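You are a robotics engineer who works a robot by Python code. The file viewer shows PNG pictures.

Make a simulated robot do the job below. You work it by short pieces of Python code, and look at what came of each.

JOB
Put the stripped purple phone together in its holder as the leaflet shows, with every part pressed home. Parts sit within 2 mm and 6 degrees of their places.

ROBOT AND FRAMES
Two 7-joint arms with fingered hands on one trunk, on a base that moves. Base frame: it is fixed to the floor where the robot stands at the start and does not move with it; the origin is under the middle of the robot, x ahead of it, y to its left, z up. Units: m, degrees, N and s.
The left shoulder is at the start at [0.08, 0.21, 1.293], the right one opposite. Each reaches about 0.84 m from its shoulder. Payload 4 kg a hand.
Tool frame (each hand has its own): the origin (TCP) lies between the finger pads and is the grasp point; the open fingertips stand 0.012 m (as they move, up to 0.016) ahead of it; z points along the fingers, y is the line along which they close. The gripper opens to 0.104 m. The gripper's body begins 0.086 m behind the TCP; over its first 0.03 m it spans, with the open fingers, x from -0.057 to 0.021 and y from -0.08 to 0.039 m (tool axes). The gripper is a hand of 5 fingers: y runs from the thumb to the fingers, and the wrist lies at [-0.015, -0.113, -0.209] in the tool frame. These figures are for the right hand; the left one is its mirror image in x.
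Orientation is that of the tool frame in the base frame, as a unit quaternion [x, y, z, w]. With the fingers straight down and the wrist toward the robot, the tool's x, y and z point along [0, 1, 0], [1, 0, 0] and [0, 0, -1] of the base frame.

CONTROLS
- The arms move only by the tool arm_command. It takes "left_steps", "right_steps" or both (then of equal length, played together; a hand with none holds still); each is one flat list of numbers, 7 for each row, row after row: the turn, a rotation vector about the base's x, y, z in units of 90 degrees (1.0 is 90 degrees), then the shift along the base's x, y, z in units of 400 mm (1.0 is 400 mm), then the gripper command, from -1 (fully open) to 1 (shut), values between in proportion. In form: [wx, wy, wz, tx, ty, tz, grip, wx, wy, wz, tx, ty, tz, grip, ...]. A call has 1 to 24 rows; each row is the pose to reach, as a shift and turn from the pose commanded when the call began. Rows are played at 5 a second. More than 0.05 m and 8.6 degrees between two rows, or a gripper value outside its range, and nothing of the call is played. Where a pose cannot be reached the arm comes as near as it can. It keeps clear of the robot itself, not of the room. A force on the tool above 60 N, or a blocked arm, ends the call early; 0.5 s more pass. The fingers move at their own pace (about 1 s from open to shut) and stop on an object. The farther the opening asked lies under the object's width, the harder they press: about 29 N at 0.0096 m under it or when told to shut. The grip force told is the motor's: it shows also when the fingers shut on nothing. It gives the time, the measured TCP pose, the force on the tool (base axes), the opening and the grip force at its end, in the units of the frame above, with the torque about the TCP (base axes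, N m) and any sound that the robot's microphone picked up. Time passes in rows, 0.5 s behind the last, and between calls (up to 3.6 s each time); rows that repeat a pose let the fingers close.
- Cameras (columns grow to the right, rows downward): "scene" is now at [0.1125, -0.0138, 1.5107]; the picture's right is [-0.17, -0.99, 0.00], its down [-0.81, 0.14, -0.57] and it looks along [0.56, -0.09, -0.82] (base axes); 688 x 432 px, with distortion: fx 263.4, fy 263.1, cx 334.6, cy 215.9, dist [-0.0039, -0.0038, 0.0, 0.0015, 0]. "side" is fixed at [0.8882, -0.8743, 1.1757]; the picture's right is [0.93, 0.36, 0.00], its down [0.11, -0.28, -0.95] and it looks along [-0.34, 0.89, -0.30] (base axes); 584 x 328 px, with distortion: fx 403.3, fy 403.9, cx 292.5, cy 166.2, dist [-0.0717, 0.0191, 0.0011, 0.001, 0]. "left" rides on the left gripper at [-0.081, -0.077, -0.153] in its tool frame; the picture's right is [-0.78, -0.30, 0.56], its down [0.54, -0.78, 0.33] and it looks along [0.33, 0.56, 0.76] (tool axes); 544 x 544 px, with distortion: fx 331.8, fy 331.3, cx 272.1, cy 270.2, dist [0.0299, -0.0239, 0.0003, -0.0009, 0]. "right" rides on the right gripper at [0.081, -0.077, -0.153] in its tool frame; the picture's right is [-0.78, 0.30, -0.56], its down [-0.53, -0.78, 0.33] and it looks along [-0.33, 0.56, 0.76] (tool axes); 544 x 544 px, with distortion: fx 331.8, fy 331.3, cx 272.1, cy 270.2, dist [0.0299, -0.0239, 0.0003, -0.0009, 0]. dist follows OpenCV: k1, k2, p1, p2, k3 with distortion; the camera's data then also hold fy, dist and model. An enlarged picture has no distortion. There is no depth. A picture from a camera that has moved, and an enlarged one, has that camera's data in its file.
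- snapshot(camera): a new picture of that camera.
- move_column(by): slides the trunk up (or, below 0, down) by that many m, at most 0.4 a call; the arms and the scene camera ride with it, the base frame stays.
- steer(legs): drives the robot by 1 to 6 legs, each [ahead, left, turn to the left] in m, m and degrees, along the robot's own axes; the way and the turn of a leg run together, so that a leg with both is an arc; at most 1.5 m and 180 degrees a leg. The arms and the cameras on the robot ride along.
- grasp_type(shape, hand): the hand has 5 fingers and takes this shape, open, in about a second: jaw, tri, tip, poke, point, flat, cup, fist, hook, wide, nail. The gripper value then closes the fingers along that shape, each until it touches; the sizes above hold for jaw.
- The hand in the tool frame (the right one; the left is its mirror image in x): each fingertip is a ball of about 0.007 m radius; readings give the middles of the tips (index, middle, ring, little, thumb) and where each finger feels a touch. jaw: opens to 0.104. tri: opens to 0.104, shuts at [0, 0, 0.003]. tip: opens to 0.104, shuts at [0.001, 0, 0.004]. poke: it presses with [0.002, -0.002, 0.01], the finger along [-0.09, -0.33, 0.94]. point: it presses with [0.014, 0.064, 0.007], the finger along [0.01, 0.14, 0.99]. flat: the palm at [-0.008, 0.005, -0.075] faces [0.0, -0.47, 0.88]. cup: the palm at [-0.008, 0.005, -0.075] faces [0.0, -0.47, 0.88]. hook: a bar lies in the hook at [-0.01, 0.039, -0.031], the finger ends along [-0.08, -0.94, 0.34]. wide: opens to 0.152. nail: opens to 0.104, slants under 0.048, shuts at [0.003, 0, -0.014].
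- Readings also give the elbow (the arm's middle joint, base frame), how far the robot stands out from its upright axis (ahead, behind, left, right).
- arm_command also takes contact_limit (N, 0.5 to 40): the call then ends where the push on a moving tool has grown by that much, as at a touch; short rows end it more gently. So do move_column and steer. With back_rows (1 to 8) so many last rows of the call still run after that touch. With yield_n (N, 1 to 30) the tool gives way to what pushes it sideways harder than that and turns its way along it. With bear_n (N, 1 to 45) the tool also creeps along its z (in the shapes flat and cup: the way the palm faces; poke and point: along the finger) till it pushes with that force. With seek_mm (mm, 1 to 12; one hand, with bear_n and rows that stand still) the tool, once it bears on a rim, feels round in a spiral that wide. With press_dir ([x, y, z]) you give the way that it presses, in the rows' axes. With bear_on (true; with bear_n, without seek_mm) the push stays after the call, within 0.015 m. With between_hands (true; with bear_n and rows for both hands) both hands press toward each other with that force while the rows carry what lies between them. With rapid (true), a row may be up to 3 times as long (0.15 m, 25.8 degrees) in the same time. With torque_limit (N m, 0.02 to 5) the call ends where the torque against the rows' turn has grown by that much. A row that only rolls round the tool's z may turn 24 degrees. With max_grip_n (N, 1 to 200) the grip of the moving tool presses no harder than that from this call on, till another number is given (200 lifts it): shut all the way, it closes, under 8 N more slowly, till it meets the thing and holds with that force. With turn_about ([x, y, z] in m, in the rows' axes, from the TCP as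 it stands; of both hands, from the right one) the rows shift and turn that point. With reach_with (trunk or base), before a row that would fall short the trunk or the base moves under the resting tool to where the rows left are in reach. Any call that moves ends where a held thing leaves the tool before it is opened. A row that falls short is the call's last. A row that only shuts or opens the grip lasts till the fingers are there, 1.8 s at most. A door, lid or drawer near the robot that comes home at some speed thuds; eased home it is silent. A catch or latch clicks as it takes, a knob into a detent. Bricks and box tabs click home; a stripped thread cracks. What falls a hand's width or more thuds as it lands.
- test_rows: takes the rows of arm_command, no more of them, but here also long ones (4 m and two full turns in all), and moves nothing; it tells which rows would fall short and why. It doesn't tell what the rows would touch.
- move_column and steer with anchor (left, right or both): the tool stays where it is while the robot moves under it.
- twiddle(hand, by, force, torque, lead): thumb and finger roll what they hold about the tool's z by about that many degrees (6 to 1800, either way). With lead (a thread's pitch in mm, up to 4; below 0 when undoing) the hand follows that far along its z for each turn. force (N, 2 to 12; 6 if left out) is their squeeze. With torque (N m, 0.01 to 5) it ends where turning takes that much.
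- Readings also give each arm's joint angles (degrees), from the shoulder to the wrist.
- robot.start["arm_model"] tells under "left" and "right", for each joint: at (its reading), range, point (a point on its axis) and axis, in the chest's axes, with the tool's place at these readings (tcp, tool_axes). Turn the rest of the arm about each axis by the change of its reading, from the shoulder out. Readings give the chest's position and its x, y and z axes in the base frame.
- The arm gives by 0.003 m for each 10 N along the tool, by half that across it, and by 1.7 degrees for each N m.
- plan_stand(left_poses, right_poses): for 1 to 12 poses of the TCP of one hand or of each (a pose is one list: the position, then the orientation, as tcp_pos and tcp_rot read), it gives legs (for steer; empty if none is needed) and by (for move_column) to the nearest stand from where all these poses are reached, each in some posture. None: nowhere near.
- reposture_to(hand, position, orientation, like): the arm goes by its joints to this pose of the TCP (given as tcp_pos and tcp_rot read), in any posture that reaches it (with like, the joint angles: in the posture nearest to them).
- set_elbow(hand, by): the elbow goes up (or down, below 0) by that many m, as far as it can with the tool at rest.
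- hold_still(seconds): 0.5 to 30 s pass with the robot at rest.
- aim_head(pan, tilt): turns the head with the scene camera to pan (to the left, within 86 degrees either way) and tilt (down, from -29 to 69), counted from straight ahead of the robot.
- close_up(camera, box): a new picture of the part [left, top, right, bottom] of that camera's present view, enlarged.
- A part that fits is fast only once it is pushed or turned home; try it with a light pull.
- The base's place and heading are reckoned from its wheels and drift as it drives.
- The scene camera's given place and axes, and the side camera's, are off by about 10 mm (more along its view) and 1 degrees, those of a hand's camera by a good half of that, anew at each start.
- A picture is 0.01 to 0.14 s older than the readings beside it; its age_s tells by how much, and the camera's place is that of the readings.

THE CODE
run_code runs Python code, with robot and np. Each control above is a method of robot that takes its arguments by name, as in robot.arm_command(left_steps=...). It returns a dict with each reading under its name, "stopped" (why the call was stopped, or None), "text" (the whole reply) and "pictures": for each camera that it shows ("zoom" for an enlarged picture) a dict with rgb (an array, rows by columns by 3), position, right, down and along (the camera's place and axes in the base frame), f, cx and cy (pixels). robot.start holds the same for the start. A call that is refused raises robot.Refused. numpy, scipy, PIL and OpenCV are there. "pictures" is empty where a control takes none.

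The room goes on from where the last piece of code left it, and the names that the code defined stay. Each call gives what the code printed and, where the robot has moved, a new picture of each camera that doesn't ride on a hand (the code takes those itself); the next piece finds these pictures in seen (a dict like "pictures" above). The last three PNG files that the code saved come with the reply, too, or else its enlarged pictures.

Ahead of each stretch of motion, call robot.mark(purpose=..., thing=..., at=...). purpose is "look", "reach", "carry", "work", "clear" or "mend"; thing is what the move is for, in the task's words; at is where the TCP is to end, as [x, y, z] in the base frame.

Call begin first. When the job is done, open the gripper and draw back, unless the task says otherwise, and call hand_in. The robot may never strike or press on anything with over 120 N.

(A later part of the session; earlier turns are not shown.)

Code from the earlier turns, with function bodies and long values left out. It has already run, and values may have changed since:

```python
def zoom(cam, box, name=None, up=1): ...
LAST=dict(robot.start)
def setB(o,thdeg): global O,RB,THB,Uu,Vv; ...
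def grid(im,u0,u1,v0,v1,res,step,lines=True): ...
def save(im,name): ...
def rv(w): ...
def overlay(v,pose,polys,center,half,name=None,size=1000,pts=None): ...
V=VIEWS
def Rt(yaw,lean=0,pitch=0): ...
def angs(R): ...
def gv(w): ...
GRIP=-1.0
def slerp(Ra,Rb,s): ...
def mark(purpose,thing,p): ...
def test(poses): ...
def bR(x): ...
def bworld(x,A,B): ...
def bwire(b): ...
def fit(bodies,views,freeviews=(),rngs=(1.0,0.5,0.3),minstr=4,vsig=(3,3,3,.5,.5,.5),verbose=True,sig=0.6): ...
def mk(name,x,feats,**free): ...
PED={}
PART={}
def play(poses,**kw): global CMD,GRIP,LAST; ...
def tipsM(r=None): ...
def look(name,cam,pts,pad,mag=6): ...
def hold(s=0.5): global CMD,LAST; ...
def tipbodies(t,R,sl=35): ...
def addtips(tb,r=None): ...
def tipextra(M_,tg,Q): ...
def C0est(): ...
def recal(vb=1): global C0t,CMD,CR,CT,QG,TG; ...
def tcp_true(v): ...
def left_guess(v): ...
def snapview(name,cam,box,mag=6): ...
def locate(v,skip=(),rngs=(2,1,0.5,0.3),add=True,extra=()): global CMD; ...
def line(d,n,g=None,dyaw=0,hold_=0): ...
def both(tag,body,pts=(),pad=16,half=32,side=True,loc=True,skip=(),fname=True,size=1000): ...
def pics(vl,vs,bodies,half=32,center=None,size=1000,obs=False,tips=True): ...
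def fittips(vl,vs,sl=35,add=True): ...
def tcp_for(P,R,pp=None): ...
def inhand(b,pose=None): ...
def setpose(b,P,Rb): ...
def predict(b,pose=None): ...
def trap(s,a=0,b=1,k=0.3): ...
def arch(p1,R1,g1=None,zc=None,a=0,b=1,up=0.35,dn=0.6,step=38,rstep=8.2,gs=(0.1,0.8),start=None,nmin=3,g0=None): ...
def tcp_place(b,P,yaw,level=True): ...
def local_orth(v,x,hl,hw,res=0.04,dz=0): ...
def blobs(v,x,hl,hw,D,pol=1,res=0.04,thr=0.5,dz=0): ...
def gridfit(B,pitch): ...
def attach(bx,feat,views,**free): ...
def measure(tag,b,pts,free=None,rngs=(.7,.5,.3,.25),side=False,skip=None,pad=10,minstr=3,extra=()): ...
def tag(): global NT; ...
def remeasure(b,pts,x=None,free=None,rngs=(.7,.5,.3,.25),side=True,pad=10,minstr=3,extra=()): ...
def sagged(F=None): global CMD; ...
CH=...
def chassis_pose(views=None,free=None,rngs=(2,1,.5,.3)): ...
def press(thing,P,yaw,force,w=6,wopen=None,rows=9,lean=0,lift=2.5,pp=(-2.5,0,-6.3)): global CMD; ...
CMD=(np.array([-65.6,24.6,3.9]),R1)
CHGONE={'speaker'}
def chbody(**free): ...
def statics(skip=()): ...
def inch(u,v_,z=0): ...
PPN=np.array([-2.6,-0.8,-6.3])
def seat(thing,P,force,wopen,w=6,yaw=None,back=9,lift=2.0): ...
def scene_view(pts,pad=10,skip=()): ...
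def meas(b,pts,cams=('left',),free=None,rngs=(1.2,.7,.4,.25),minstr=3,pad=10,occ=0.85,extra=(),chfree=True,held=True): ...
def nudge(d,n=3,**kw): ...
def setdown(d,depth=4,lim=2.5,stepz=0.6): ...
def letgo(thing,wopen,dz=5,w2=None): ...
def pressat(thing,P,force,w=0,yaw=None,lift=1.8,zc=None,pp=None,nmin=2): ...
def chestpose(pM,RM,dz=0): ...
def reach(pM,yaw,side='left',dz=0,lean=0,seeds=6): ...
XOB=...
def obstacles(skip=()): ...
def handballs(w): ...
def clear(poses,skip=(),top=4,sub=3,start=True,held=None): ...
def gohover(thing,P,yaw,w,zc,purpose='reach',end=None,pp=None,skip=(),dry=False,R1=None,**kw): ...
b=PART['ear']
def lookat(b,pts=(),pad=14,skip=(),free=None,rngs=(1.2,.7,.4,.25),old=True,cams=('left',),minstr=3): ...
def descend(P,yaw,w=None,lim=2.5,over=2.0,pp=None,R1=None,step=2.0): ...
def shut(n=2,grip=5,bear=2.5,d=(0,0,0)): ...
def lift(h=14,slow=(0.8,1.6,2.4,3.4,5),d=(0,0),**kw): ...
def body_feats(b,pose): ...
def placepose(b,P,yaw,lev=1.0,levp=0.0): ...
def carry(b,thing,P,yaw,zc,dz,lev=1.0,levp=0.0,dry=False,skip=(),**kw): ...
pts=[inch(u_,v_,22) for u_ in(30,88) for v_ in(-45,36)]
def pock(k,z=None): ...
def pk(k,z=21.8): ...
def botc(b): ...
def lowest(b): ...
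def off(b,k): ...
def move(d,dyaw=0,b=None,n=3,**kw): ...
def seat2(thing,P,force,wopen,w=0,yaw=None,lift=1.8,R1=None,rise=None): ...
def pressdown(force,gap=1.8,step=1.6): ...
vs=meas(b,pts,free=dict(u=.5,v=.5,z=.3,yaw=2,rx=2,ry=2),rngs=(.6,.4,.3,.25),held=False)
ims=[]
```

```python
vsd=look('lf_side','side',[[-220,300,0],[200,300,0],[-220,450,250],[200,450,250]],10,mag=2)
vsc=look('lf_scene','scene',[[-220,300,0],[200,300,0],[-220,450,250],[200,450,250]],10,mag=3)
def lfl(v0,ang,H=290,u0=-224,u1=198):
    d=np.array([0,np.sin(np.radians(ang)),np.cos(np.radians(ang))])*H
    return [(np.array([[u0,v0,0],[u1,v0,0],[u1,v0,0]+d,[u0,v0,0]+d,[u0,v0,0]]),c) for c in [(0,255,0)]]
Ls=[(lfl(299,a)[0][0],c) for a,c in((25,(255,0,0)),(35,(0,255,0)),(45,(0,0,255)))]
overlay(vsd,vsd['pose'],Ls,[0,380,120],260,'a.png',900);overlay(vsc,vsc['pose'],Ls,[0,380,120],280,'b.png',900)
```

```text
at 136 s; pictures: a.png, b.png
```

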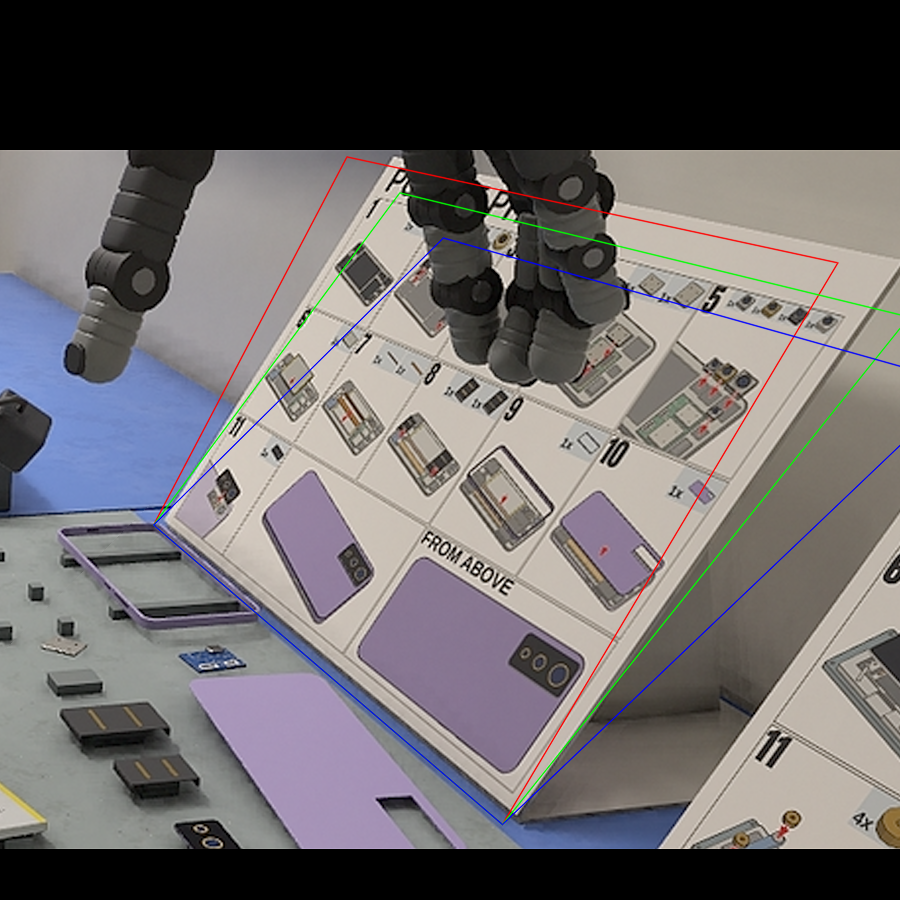

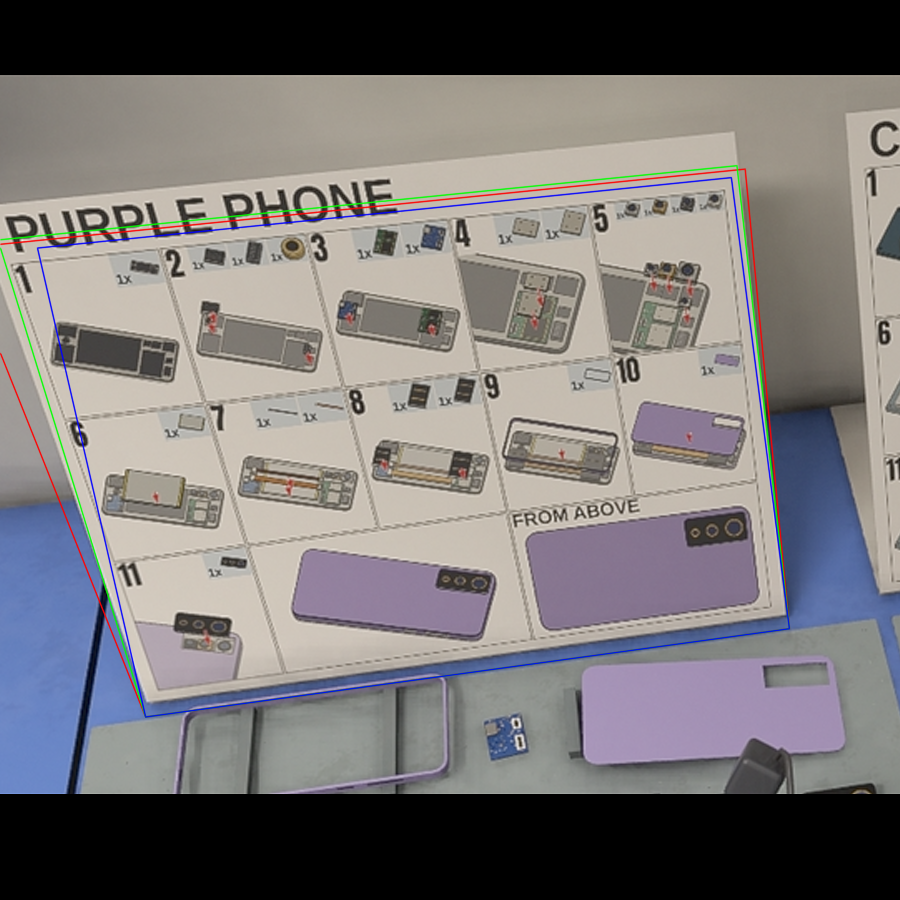

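```python
del XOB['leaflet']
for i,(v0,z1) in enumerate(((302,15),(310,30),(319,60),(336,120))): XOB['leaf%d'%i]=(-15,v0+50,0,420,100,0,z1)
def onpart(b,lx,ly,z):
    x=b['x'];p=rv([0,0,x[3]])@[lx,ly,0];return np.array([x[0]+p[0],x[1]+p[1],z])
b=PART['sub'];x=b['x']
gohover('sub-board',onpart(b,-4.5,0,6.5),x[3],33,40,end=onpart(b,-4.5,0,-0.3),a=0.08,b=0.97,up=0.2,dn=0.6)
pts=[PED[k]['x'][:3] for k in ('pL','pG')]+[[50,200,0],[83,150,10]]
vs=lookat(b,pts,cams=('left','side'),free=dict(u=.5,v=.5,yaw=1));pics(vs[0],vs[1],[b],half=40)
```

```text
clear: sub 7.7(idx@16.0), leaf1 8.3(idx2@16.0), leaf0 11.9(idx2@16.0), earP 13.1(idx@0.0), chassis 14.4(idx@0.0)  n=17
t=139.8 stop: None | tcp [ -2.02 239.33  -0.18] ang [6.07 0.16 0.2 ] F [-0.6 -0.2  0.5] w 33.1 gf 0.1 idx [ -1.3  23.9 -13.8] th [ -1.9 -23.4 -14.9]
   > left joints allow a turn about the tool's z of: [90.0, -70.0]
    err [ 0.12 -1.49 -0.38] [ 0.18  0.18 -0.26]
view v47_left [-0.09  0.48 -0.4  -0.1   0.03  0.08] sd [0.06 0.1  0.09 0.03 0.03 0.01] inl 310/354 med 0.35
   true tcp [ -2.03 240.27  -0.45] [6.23 0.16 0.13]  read-true [ 0.01 -0.94  0.27] [-0.16 -0.    0.06]
sub      [  5.02 240.84   1.32   6.3    0.     0.    23.95  30.87   1.28] sd [0.01 0.01 0.06] v47_left:95/0.16 v47_side:112/0.29
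at 140 s; pictures: scene, side, a.png, b.png
```

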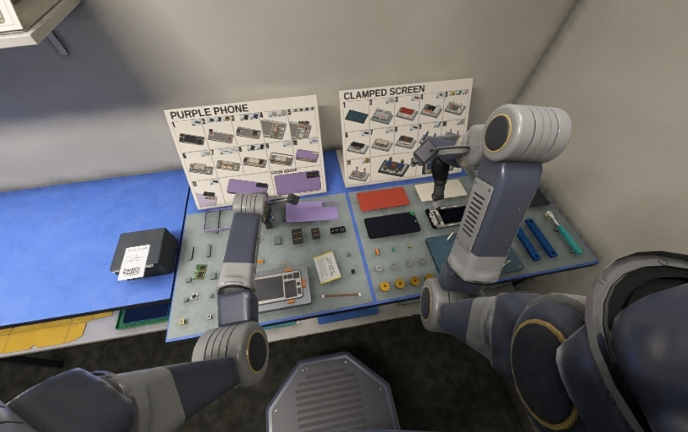

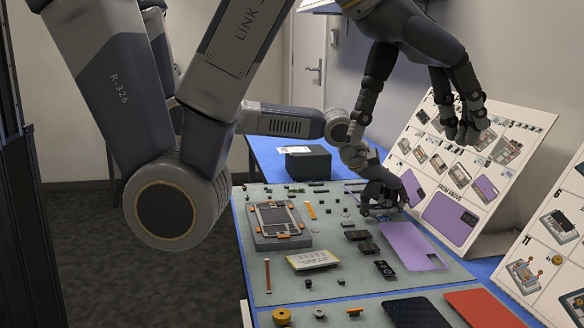

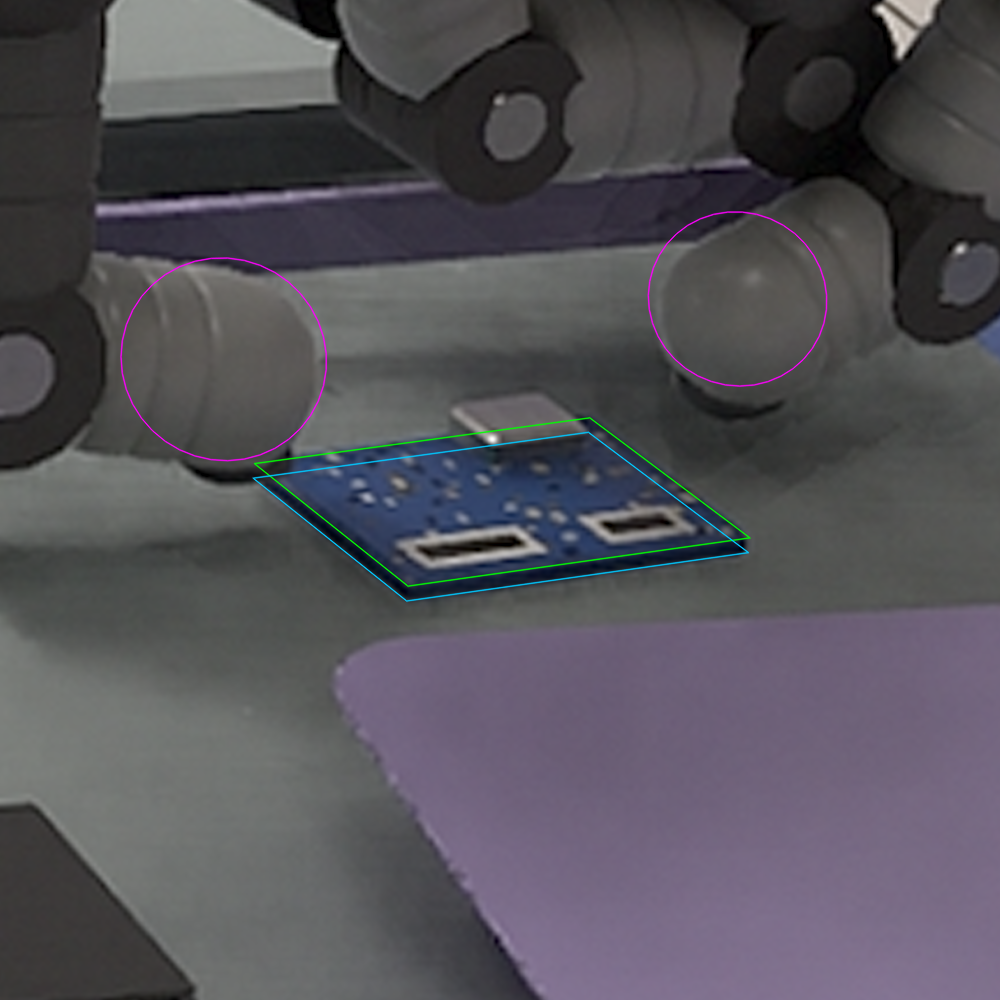

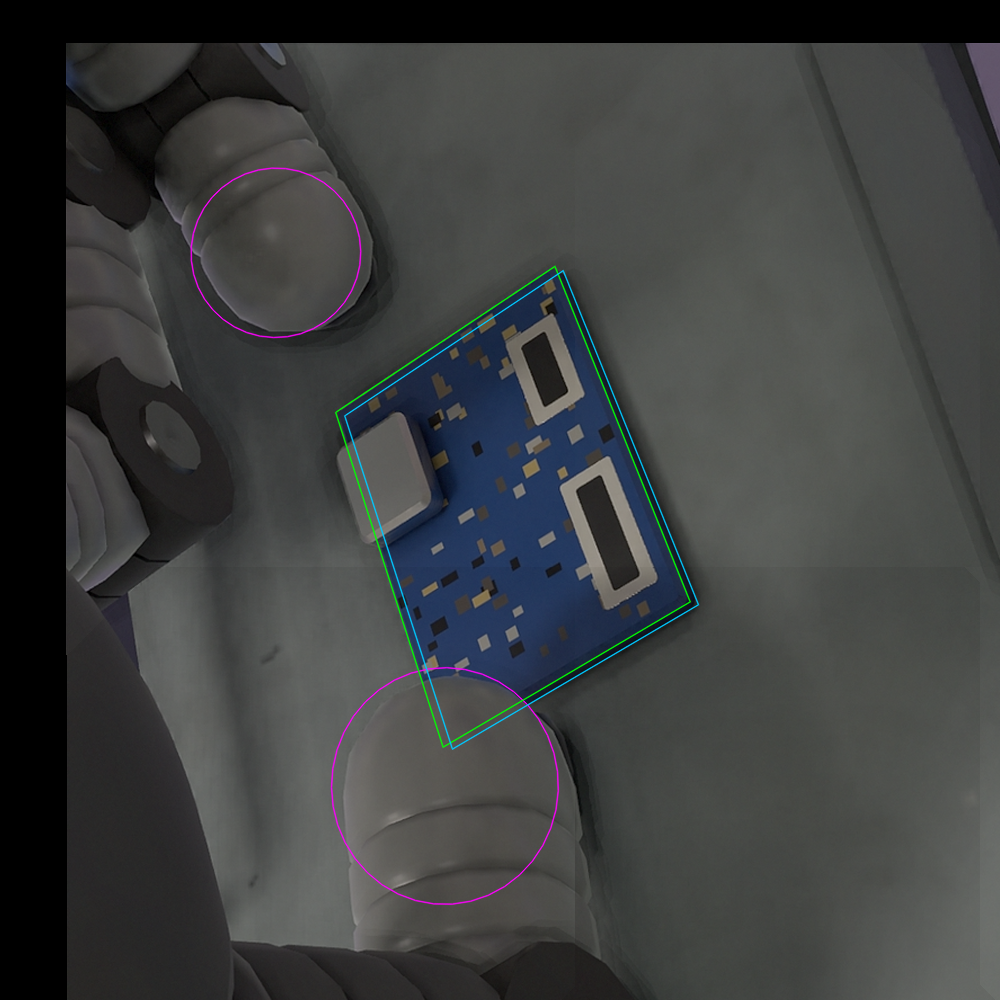

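```python
def addrect(b,views,c,L,W,pol,ch=None,near=False,zfree=False,**kw):
    """fit a printed rectangle on the part's top and keep it as a feature"""
    x=np.array(b['x']);d=mk('rect',list(bworld(x,np.array(c,float),np.zeros(3)))+list(x[3:6])+[L,W,0],[('top',dict(pol=pol,mar=0.5,step=0.5,ch=ch))],u=1,v=1,L=.7,W=.7,**({'z':.5} if zfree else {}))
    fit([d],views,rngs=kw.get('rngs',(.6,.4,.25)),minstr=3,verbose=False);cc=bR(x).T@(np.array(d['x'][:3])-x[:3])
    print('   rect',np.round(cc,2),np.round(d['x'][6:8],2));f=('rect',dict(c=cc,L=d['x'][6],W=d['x'][7],pol=pol,ch=ch,near=near));b['feats']=b['feats']+[f];return f
im=local_orth(vs[0],b['x'],14,17,0.035);save(grid((255*(im/255.)**.7).astype(np.uint8),-14,14,-17,17,0.035,2,False),'a.png')
```

```text
at 140 s; pictures: a.png
```

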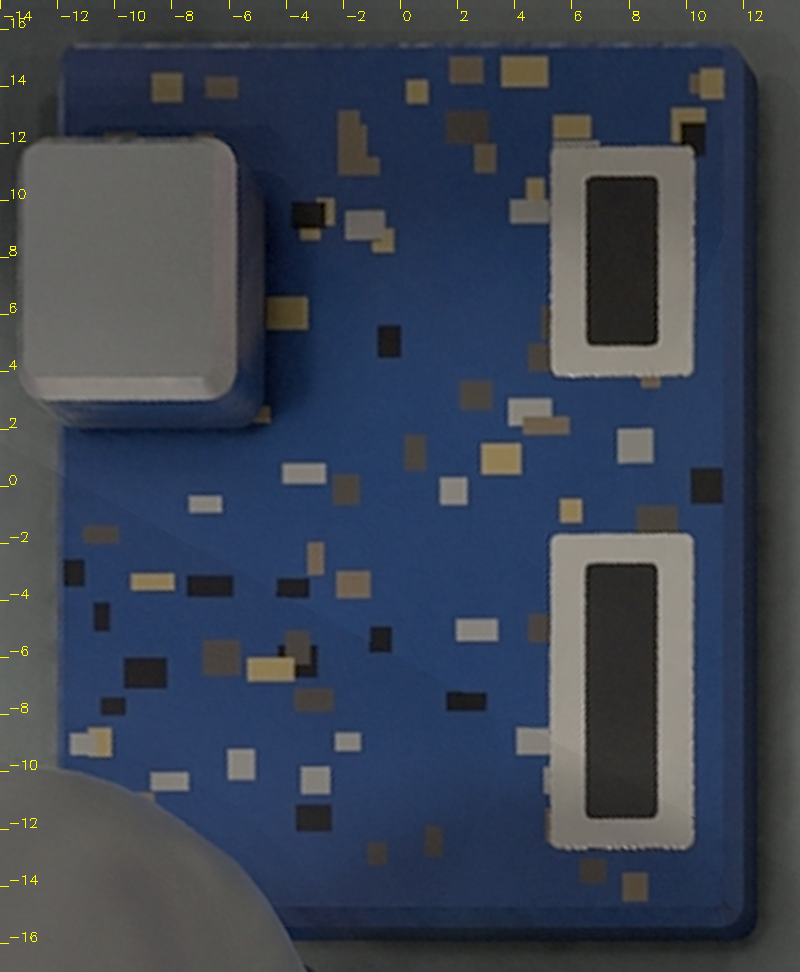

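```python
allv=vs+b['vs']+[V['p_scene']]
for c_,L_,W_,pol in (((7.8,7.9,0),5,8,1),((7.8,-7.2,0),5,11,1)): addrect(b,allv,c_,L_,W_,pol,zfree=True)
zc_=np.mean([f[1]['c'][2] for f in b['feats'][1:]])
for f,L_,W_ in zip(list(b['feats'][1:]),(2.5,2.5),(5.9,8.9)): addrect(b,vs[:1],f[1]['c'],L_,W_,-1,near=True)
b['free']=dict(u=.5,v=.5,yaw=1,z=.3,L=.2,W=.2,H=.1);fit([b],allv,rngs=(.4,.25),minstr=3)
x=b['x'];descend(onpart(b,-4.5,0,-0.3),x[3],over=1.6)
shut()
vs=lookat(b,pts,cams=('left','side'),free=dict(u=2,v=2,yaw=5,z=.5,rx=2,ry=2),rngs=(2,1.2,.7,.4,.25),skip=['sub']);inhand(b);pics(vs[0],vs[1],[b],half=30)
```

```text
rect [7.95 7.65 0.39] [5.02 8.05]
   rect [ 7.94 -7.38  0.42] [ 5.01 11.01]
   rect [7.93 7.66 0.39] [2.54 5.94]
   rect [ 7.92 -7.36  0.42] [2.54 8.93]
sub      [  5.03 240.83   1.35   6.3    0.     0.    23.91  30.76   1.38] sd [0.01 0.01 0.03 0.02 0.03 0.03 0.03] v47_left:234/0.11 v47_side:199/0.22 now_sub_side:204/0.33 v45_scene:207/0.14 p_scene:214/0.17
  cmd [-0.09  0.57 -6.15]
t=141.4 stop: stopped in row 4 (left hand): the force on the tool changed by as much as was asked; the commanded pose now lies on the row's line, as far along as the tool got | tcp [ -2.52 240.39  -5.68] ang [ 6.18 -0.45 -0.03] F [ 0.2 -0.3  0.6] w 33.5 gf 0.0 idx [ -2.3  23.9 -13.9] th [ -1.9 -23.4 -14.9]
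   > left_touch: [[-0.0047, 0.0199, -0.0061], -, -, -, -]
   > left joints allow a turn about the tool's z of: [90.0, -70.0]
   > stopped in row 4 (left hand): the force on the tool changed by as much as was asked; the commanded pose now lies on the row's line, as far along as the tool got
    err [-0.4  -0.45  2.52] [ 0.02 -0.45 -0.13]
t=143.2 stop: None | tcp [ -2.99 240.58  -5.48] ang [ 6.18 -0.45 -0.03] F [-0.1 -0.5  2.8] w 25.8 gf 4.8 idx [ -2.4  20.2 -14.3] th [ -2.7 -22.1 -15.2]
   > left_mean force: [-0.52, -0.05, 3.12]
   > left_touch: [[0.0002, 0.0149, -0.0089], -, -, -, [0.0015, -0.0162, -0.0073]]
   > left joints allow a turn about the tool's z of: [90.0, -70.0]
    err [-0.47  0.19  0.2 ] [0. 0. 0.]
view v48_left [ 0.37  1.67 -0.07 -0.26  0.06  0.1 ] sd [0.07 0.13 0.1  0.05 0.04 0.01] inl 204/239 med 0.22
   true tcp [ -3.22 240.34  -6.48] [ 6.37 -0.3  -0.34]  read-true [0.23 0.24 1.  ] [-0.2  -0.14  0.31]
sub      [  5.23 241.05   1.28   6.42  -0.22  -0.29  23.91  30.76   1.38] sd [0.02 0.02 0.04 0.03 0.06 0.08] v48_left:221/0.12 v48_side:167/0.29
   in hand [-8.52 -0.28 -7.72]
at 143 s; pictures: scene, side, a.png, b.png
```

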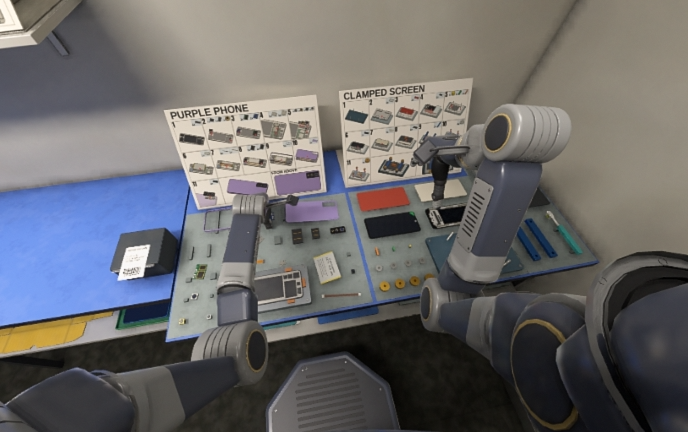

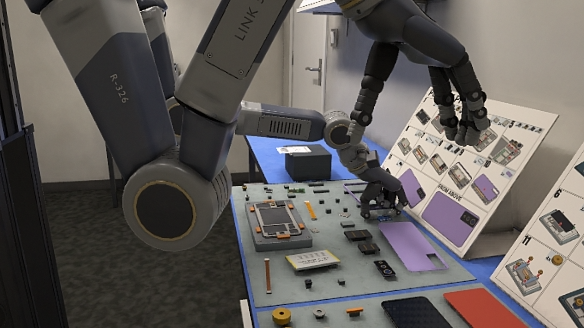

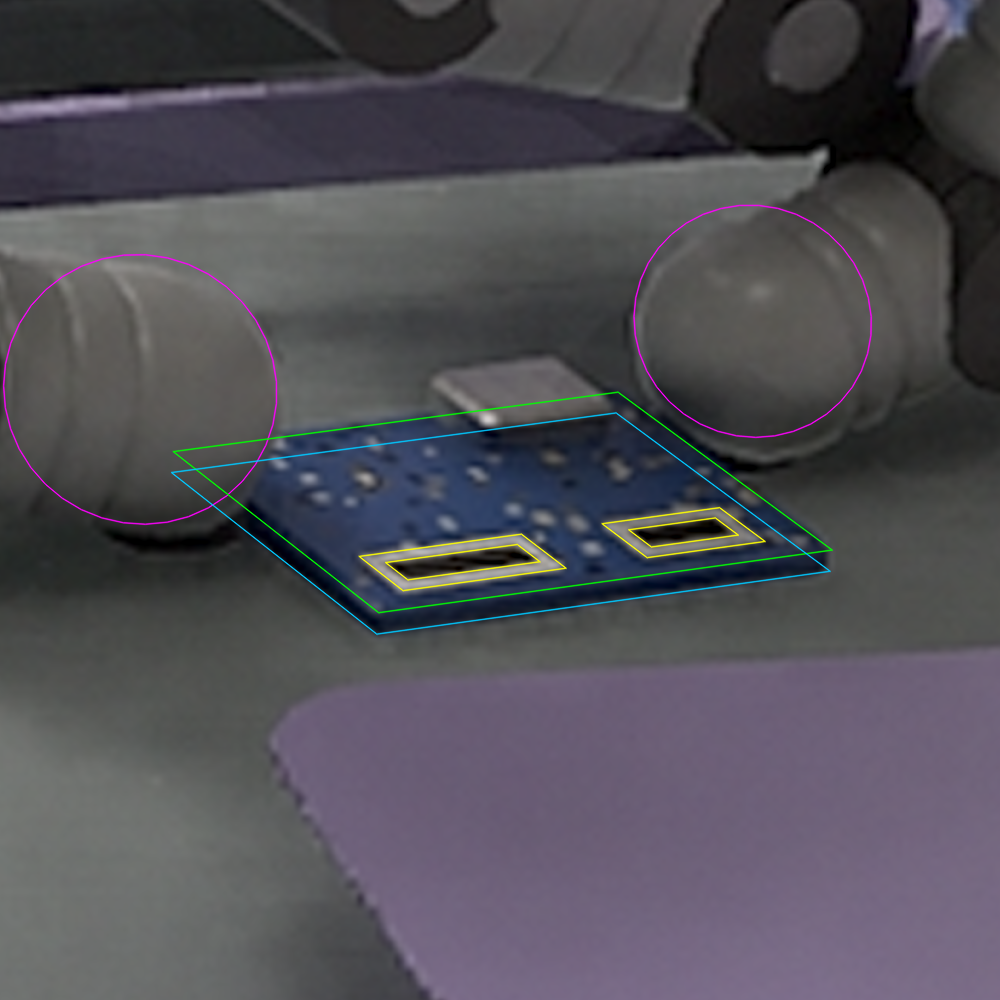

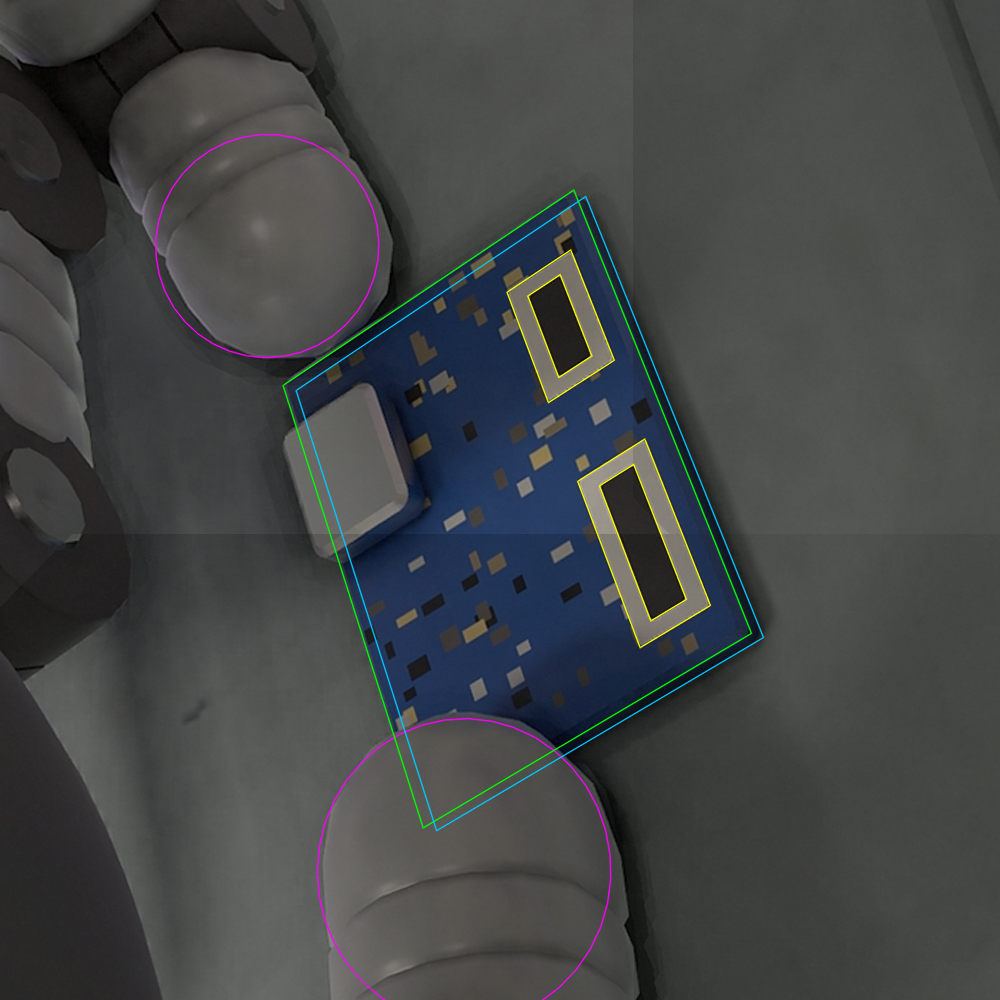

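```python
mark('carry','sub-board',tcp_for(inch(-71,-16.5,25),Rt(0),PPN))
lift(12)
predict(b)
vs=lookat(b,pts,skip=['sub'],free=dict(u=2,v=2,yaw=5,z=1,rx=4,ry=8),rngs=(2,1.2,.7,.4,.25),cams=('left','side'));inhand(b);pics(vs[0],vs[1],[b],half=30)
```

```text
t=145.0 stop: None | tcp [ -3.64 239.08   5.22] ang [ 6.18 -0.45 -0.03] F [ 0.6 -0.3  0.5] w 25.8 gf 5.3 idx [ -3.6  20.6 -13.1] th [ -1.9 -21.5 -14.9]
   > left_touch: [[0.0017, 0.0149, -0.0082], -, -, -, [0.002, -0.0155, -0.0068]]
   > left joints allow a turn about the tool's z of: [90.0, -70.0]
    err [-0.43 -1.34  0.54] [ 0.32 -0.11 -0.19]
view v49_left [ 0.75  1.74 -0.45 -0.27  0.07  0.13] sd [0.09 0.14 0.13 0.05 0.04 0.01] inl 246/279 med 0.20
   true tcp [ -3.52 240.     3.82] [ 6.31 -0.29 -0.33]  read-true [-0.12 -0.92  1.4 ] [-0.13 -0.16  0.3 ]
sub      [  4.94 240.68  11.21   6.26  -0.65   0.81  23.91  30.76   1.38] sd [0.02 0.02 0.04 0.03 0.06 0.08] v49_left:192/0.13 v49_side:173/0.21
   in hand [-8.52 -0.3  -7.34]
at 145 s; pictures: scene, side, a.png, b.png
```

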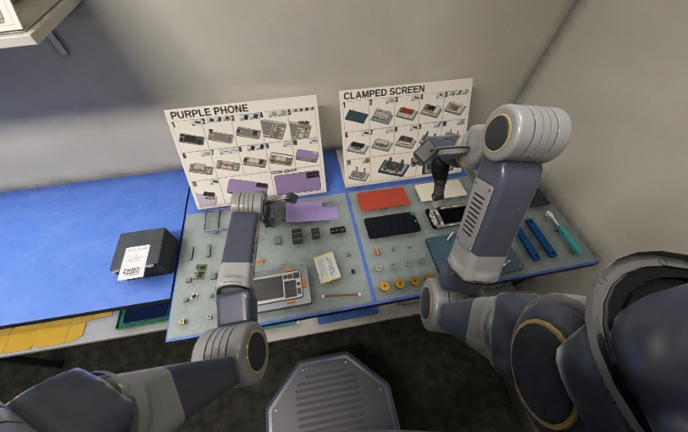

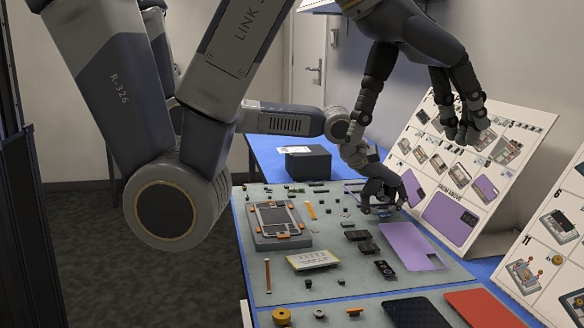

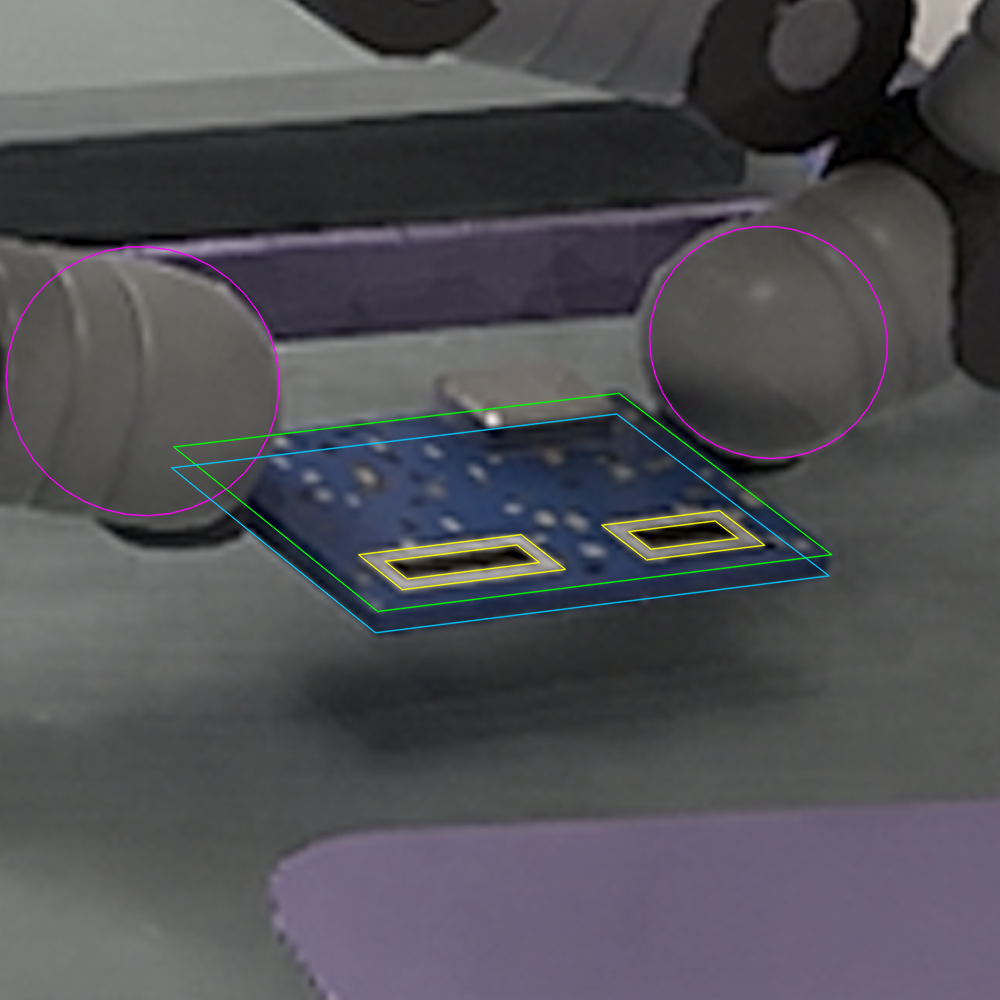

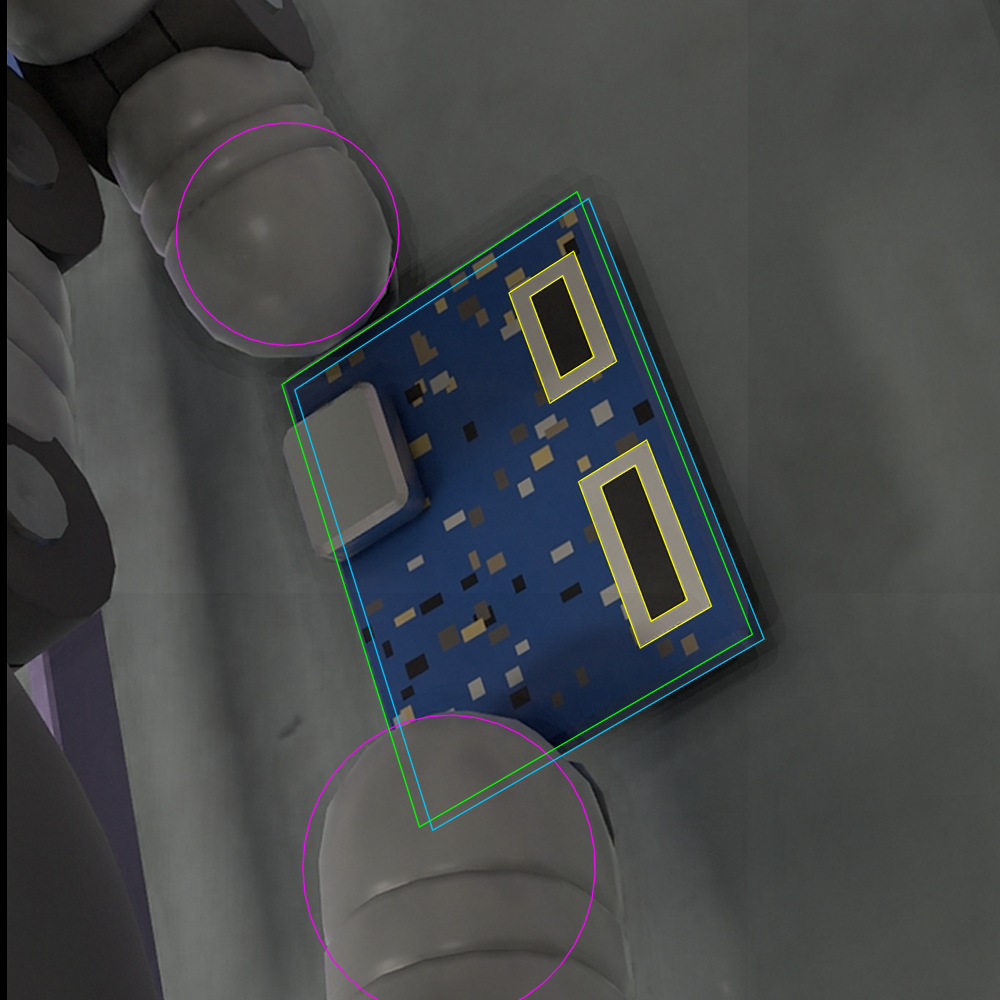

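```python
def edgepose(b,loc,P,yaw,rx=0,ry=0):
    Rb=bR([0,0,0,yaw,rx,ry]);R_=Rb@b['hold'][1].T;c=np.array(P,float)-Rb@np.array(loc,float)
    return c-R_@b['hold'][0],R_
def carry2(b,thing,pt,R1,zc,end,dry=False,skip=(),**kw):
    k=dict(a=0.0,b=0.95,up=0.25,dn=0.7,nmin=8);k.update(kw)
    ps_=arch(pt,R1,None,zc=zc,**k);print('  to',np.round(pt,2),np.round(angs(R1),1));clear(ps_,skip=list(skip)+[b['name']],held=b,top=6)
    if dry: test(ps_);return ps_
    mark('carry',thing,pt-[0,0,end]);return play(ps_)
b['gone']=True;b['wgrip']=26
LS=[12,0,-1.38]
pt,R1=edgepose(b,LS,inch(-52.69-0.9,-16.5,21.8+3.2),CH['x'][3],0,13.5)
carry2(b,'sub-board',pt,R1,38,4,nmin=13,a=0.08,dn=0.72)
pts=[inch(u_,v_,22) for u_ in(-88,-20) for v_ in(-48,30)]
vs=meas(b,pts,cams=('left','side'),free=dict(u=1,v=1,z=.5,yaw=2,rx=2,ry=3))
def offe(b,loc,P,yaw):
    x=np.array(b['x']);q=bworld(x,np.array(loc,float),np.zeros(3));d=np.array(P)-q;dy=(yaw-x[3]+180)%360-180
    print('   need',np.round(d,2),'dyaw %.2f'%dy,'bottom z',np.round(lowest(b),2));return d,dy
offe(b,LS,inch(-52.69-0.6,-16.5,20.6),CH['x'][3]);pics(vs[0],vs[1],[b,pk('sub')],half=30)
```

```text
to [-74.63 -16.35  23.8 ] [ 0.4 12.4  0.3]
  clear: chassis 3.2(part@13.0), motorP 3.4(part@13.0), speakerP 7.1(idx@13.0), plate 7.1(part@13.0), s3 7.5(part@13.0), s5 10.3(part@13.0)  n=13
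t=148.1 stop: None | tcp [-74.58 -15.09  24.69] ang [ 0.13 12.61  0.59] F [0.1 0.7 0.6] w 25.7 gf 5.3 idx [ -3.6  20.6 -13.1] th [ -1.9 -21.5 -14.9]
   > left_touch: [[0.0018, 0.015, -0.008], -, -, -, [0.0008, -0.0163, -0.0065]]
   > left joints allow a turn about the tool's z of: [100.0, -90.0]
    err [0.06 1.27 0.89] [ 0.24  0.21 -0.29]
view v50_left [ 1.23  1.02  0.6  -0.03  0.18  0.23] sd [0.09 0.07 0.12 0.03 0.03 0.02] inl 319/423 med 0.32
   true tcp [-74.02 -15.11  25.81] [ 0.4  12.83  0.59]  read-true [-0.56  0.02 -1.12] [-0.27 -0.22 -0.  ]
   chassis [-0.08  0.13 21.8   0.19]
sub      [-64.49 -15.28  30.46   0.21   0.33  15.76  23.91  30.76   1.38] sd [0.03 0.02 0.03 0.06 0.07 0.08] v50_left:182/0.20 v50_side:186/0.24
   in hand [-8.56 -0.33 -7.  ]
   need [ 0.01 -1.33 -5.28] dyaw -0.02 bottom z [32.3  32.47 25.8  25.98]
at 148 s; pictures: scene, side, a.png, b.png
```

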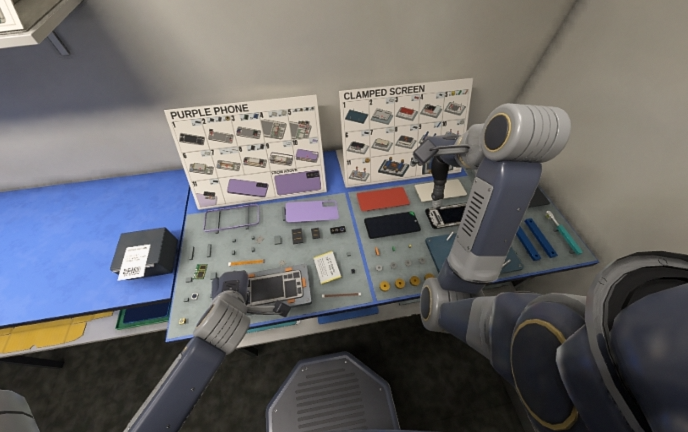

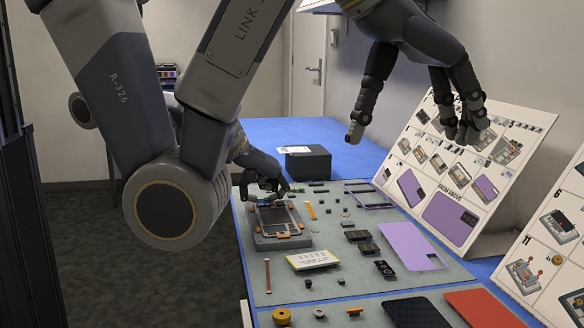

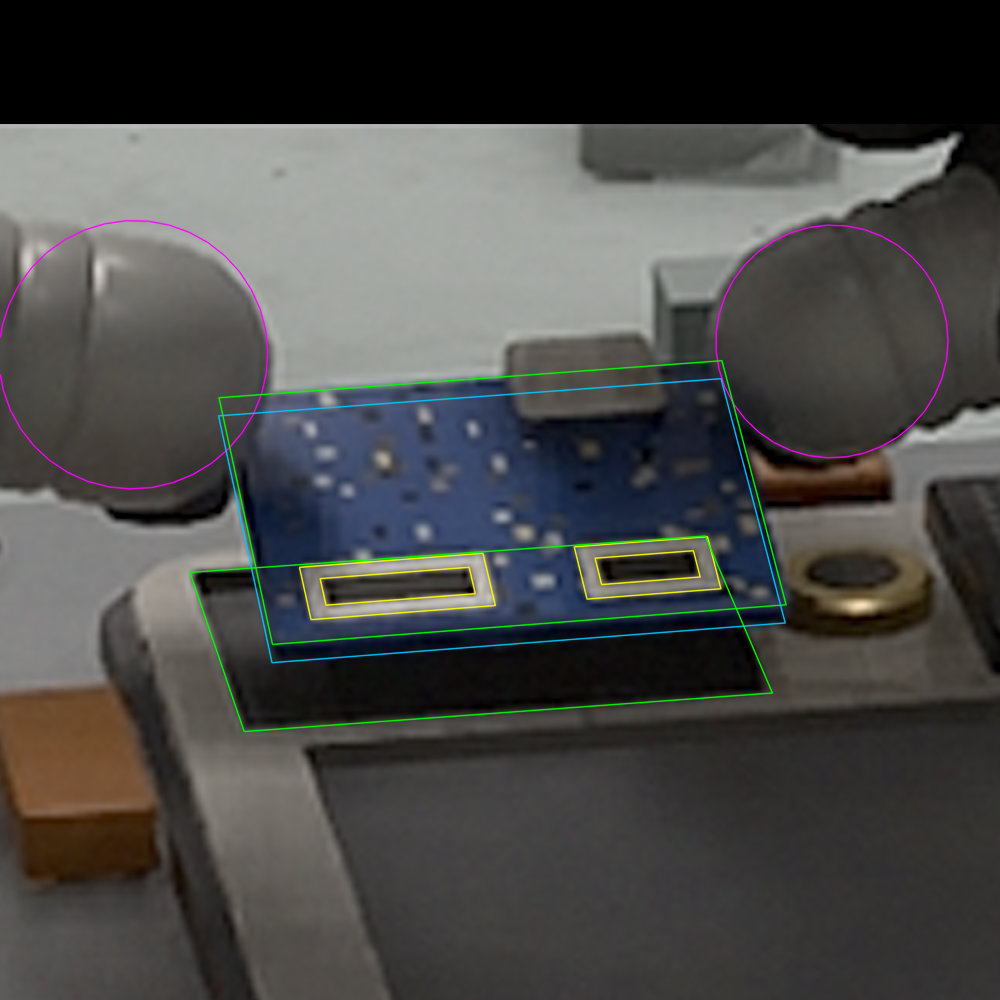

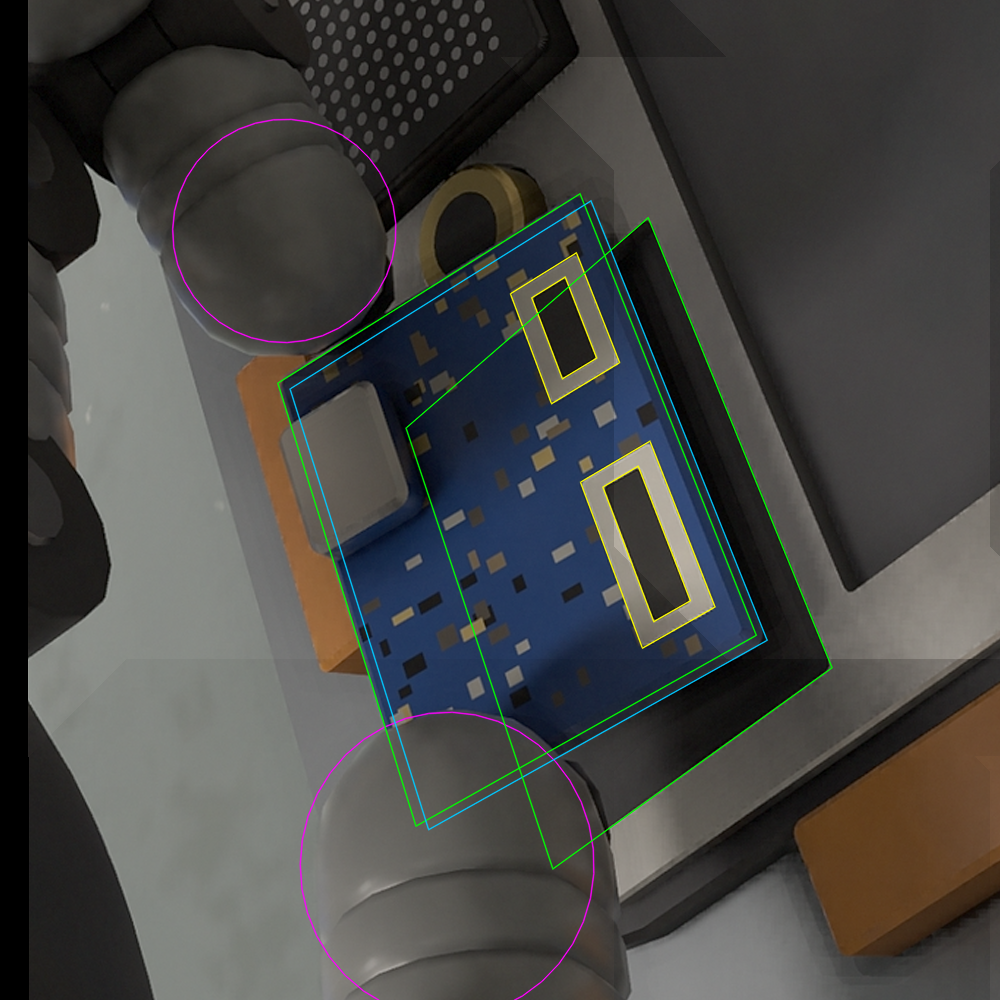

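```python
move([-0.2,-1.25,-3.1],contact_limit=2.5)
vs=meas(b,pts,cams=('left','side'),free=dict(u=1,v=1,z=.5,yaw=2,rx=2,ry=3))
d,dy=offe(b,LS,inch(-52.69-0.6,-16.5,20.6),CH['x'][3]);pics(vs[0],vs[1],[b,pk('sub')],half=24)
```

```text
cmd [-0.2  -1.25 -3.1 ] 0
t=149.0 stop: None | tcp [-74.61 -17.11  21.89] ang [ 0.13 12.61  0.59] F [-0.1 -0.2 -0.1] w 25.7 gf 4.5 idx [ -3.6  20.6 -13.1] th [ -1.9 -21.5 -14.9]
   > left_touch: [[0.0025, 0.0147, -0.0081], -, -, -, [0.0012, -0.0163, -0.0064]]
   > left joints allow a turn about the tool's z of: [100.0, -90.0]
    err [-0.02 -0.95 -0.53] [-0.09 -0.07 -0.08]
view v51_left [ 0.96  0.37 -0.36  0.03  0.12 -0.  ] sd [0.09 0.06 0.11 0.03 0.03 0.02] inl 325/412 med 0.31
   true tcp [-73.94 -16.93  21.67] [ 0.19 12.73  0.62]  read-true [-0.66 -0.17  0.23] [-0.06 -0.12 -0.04]
   chassis [-0.21  0.14 21.8   0.23]
sub      [-64.27 -17.25  26.42   0.14   0.34  15.73  23.91  30.76   1.38] sd [0.03 0.02 0.03 0.05 0.06 0.08] v51_left:179/0.18 v51_side:193/0.20
   in hand [-8.58 -0.35 -7.02]
   need [-0.34  0.63 -1.24] dyaw 0.09 bottom z [28.25 28.43 21.76 21.94]
at 149 s; pictures: scene, side, a.png, b.png
```

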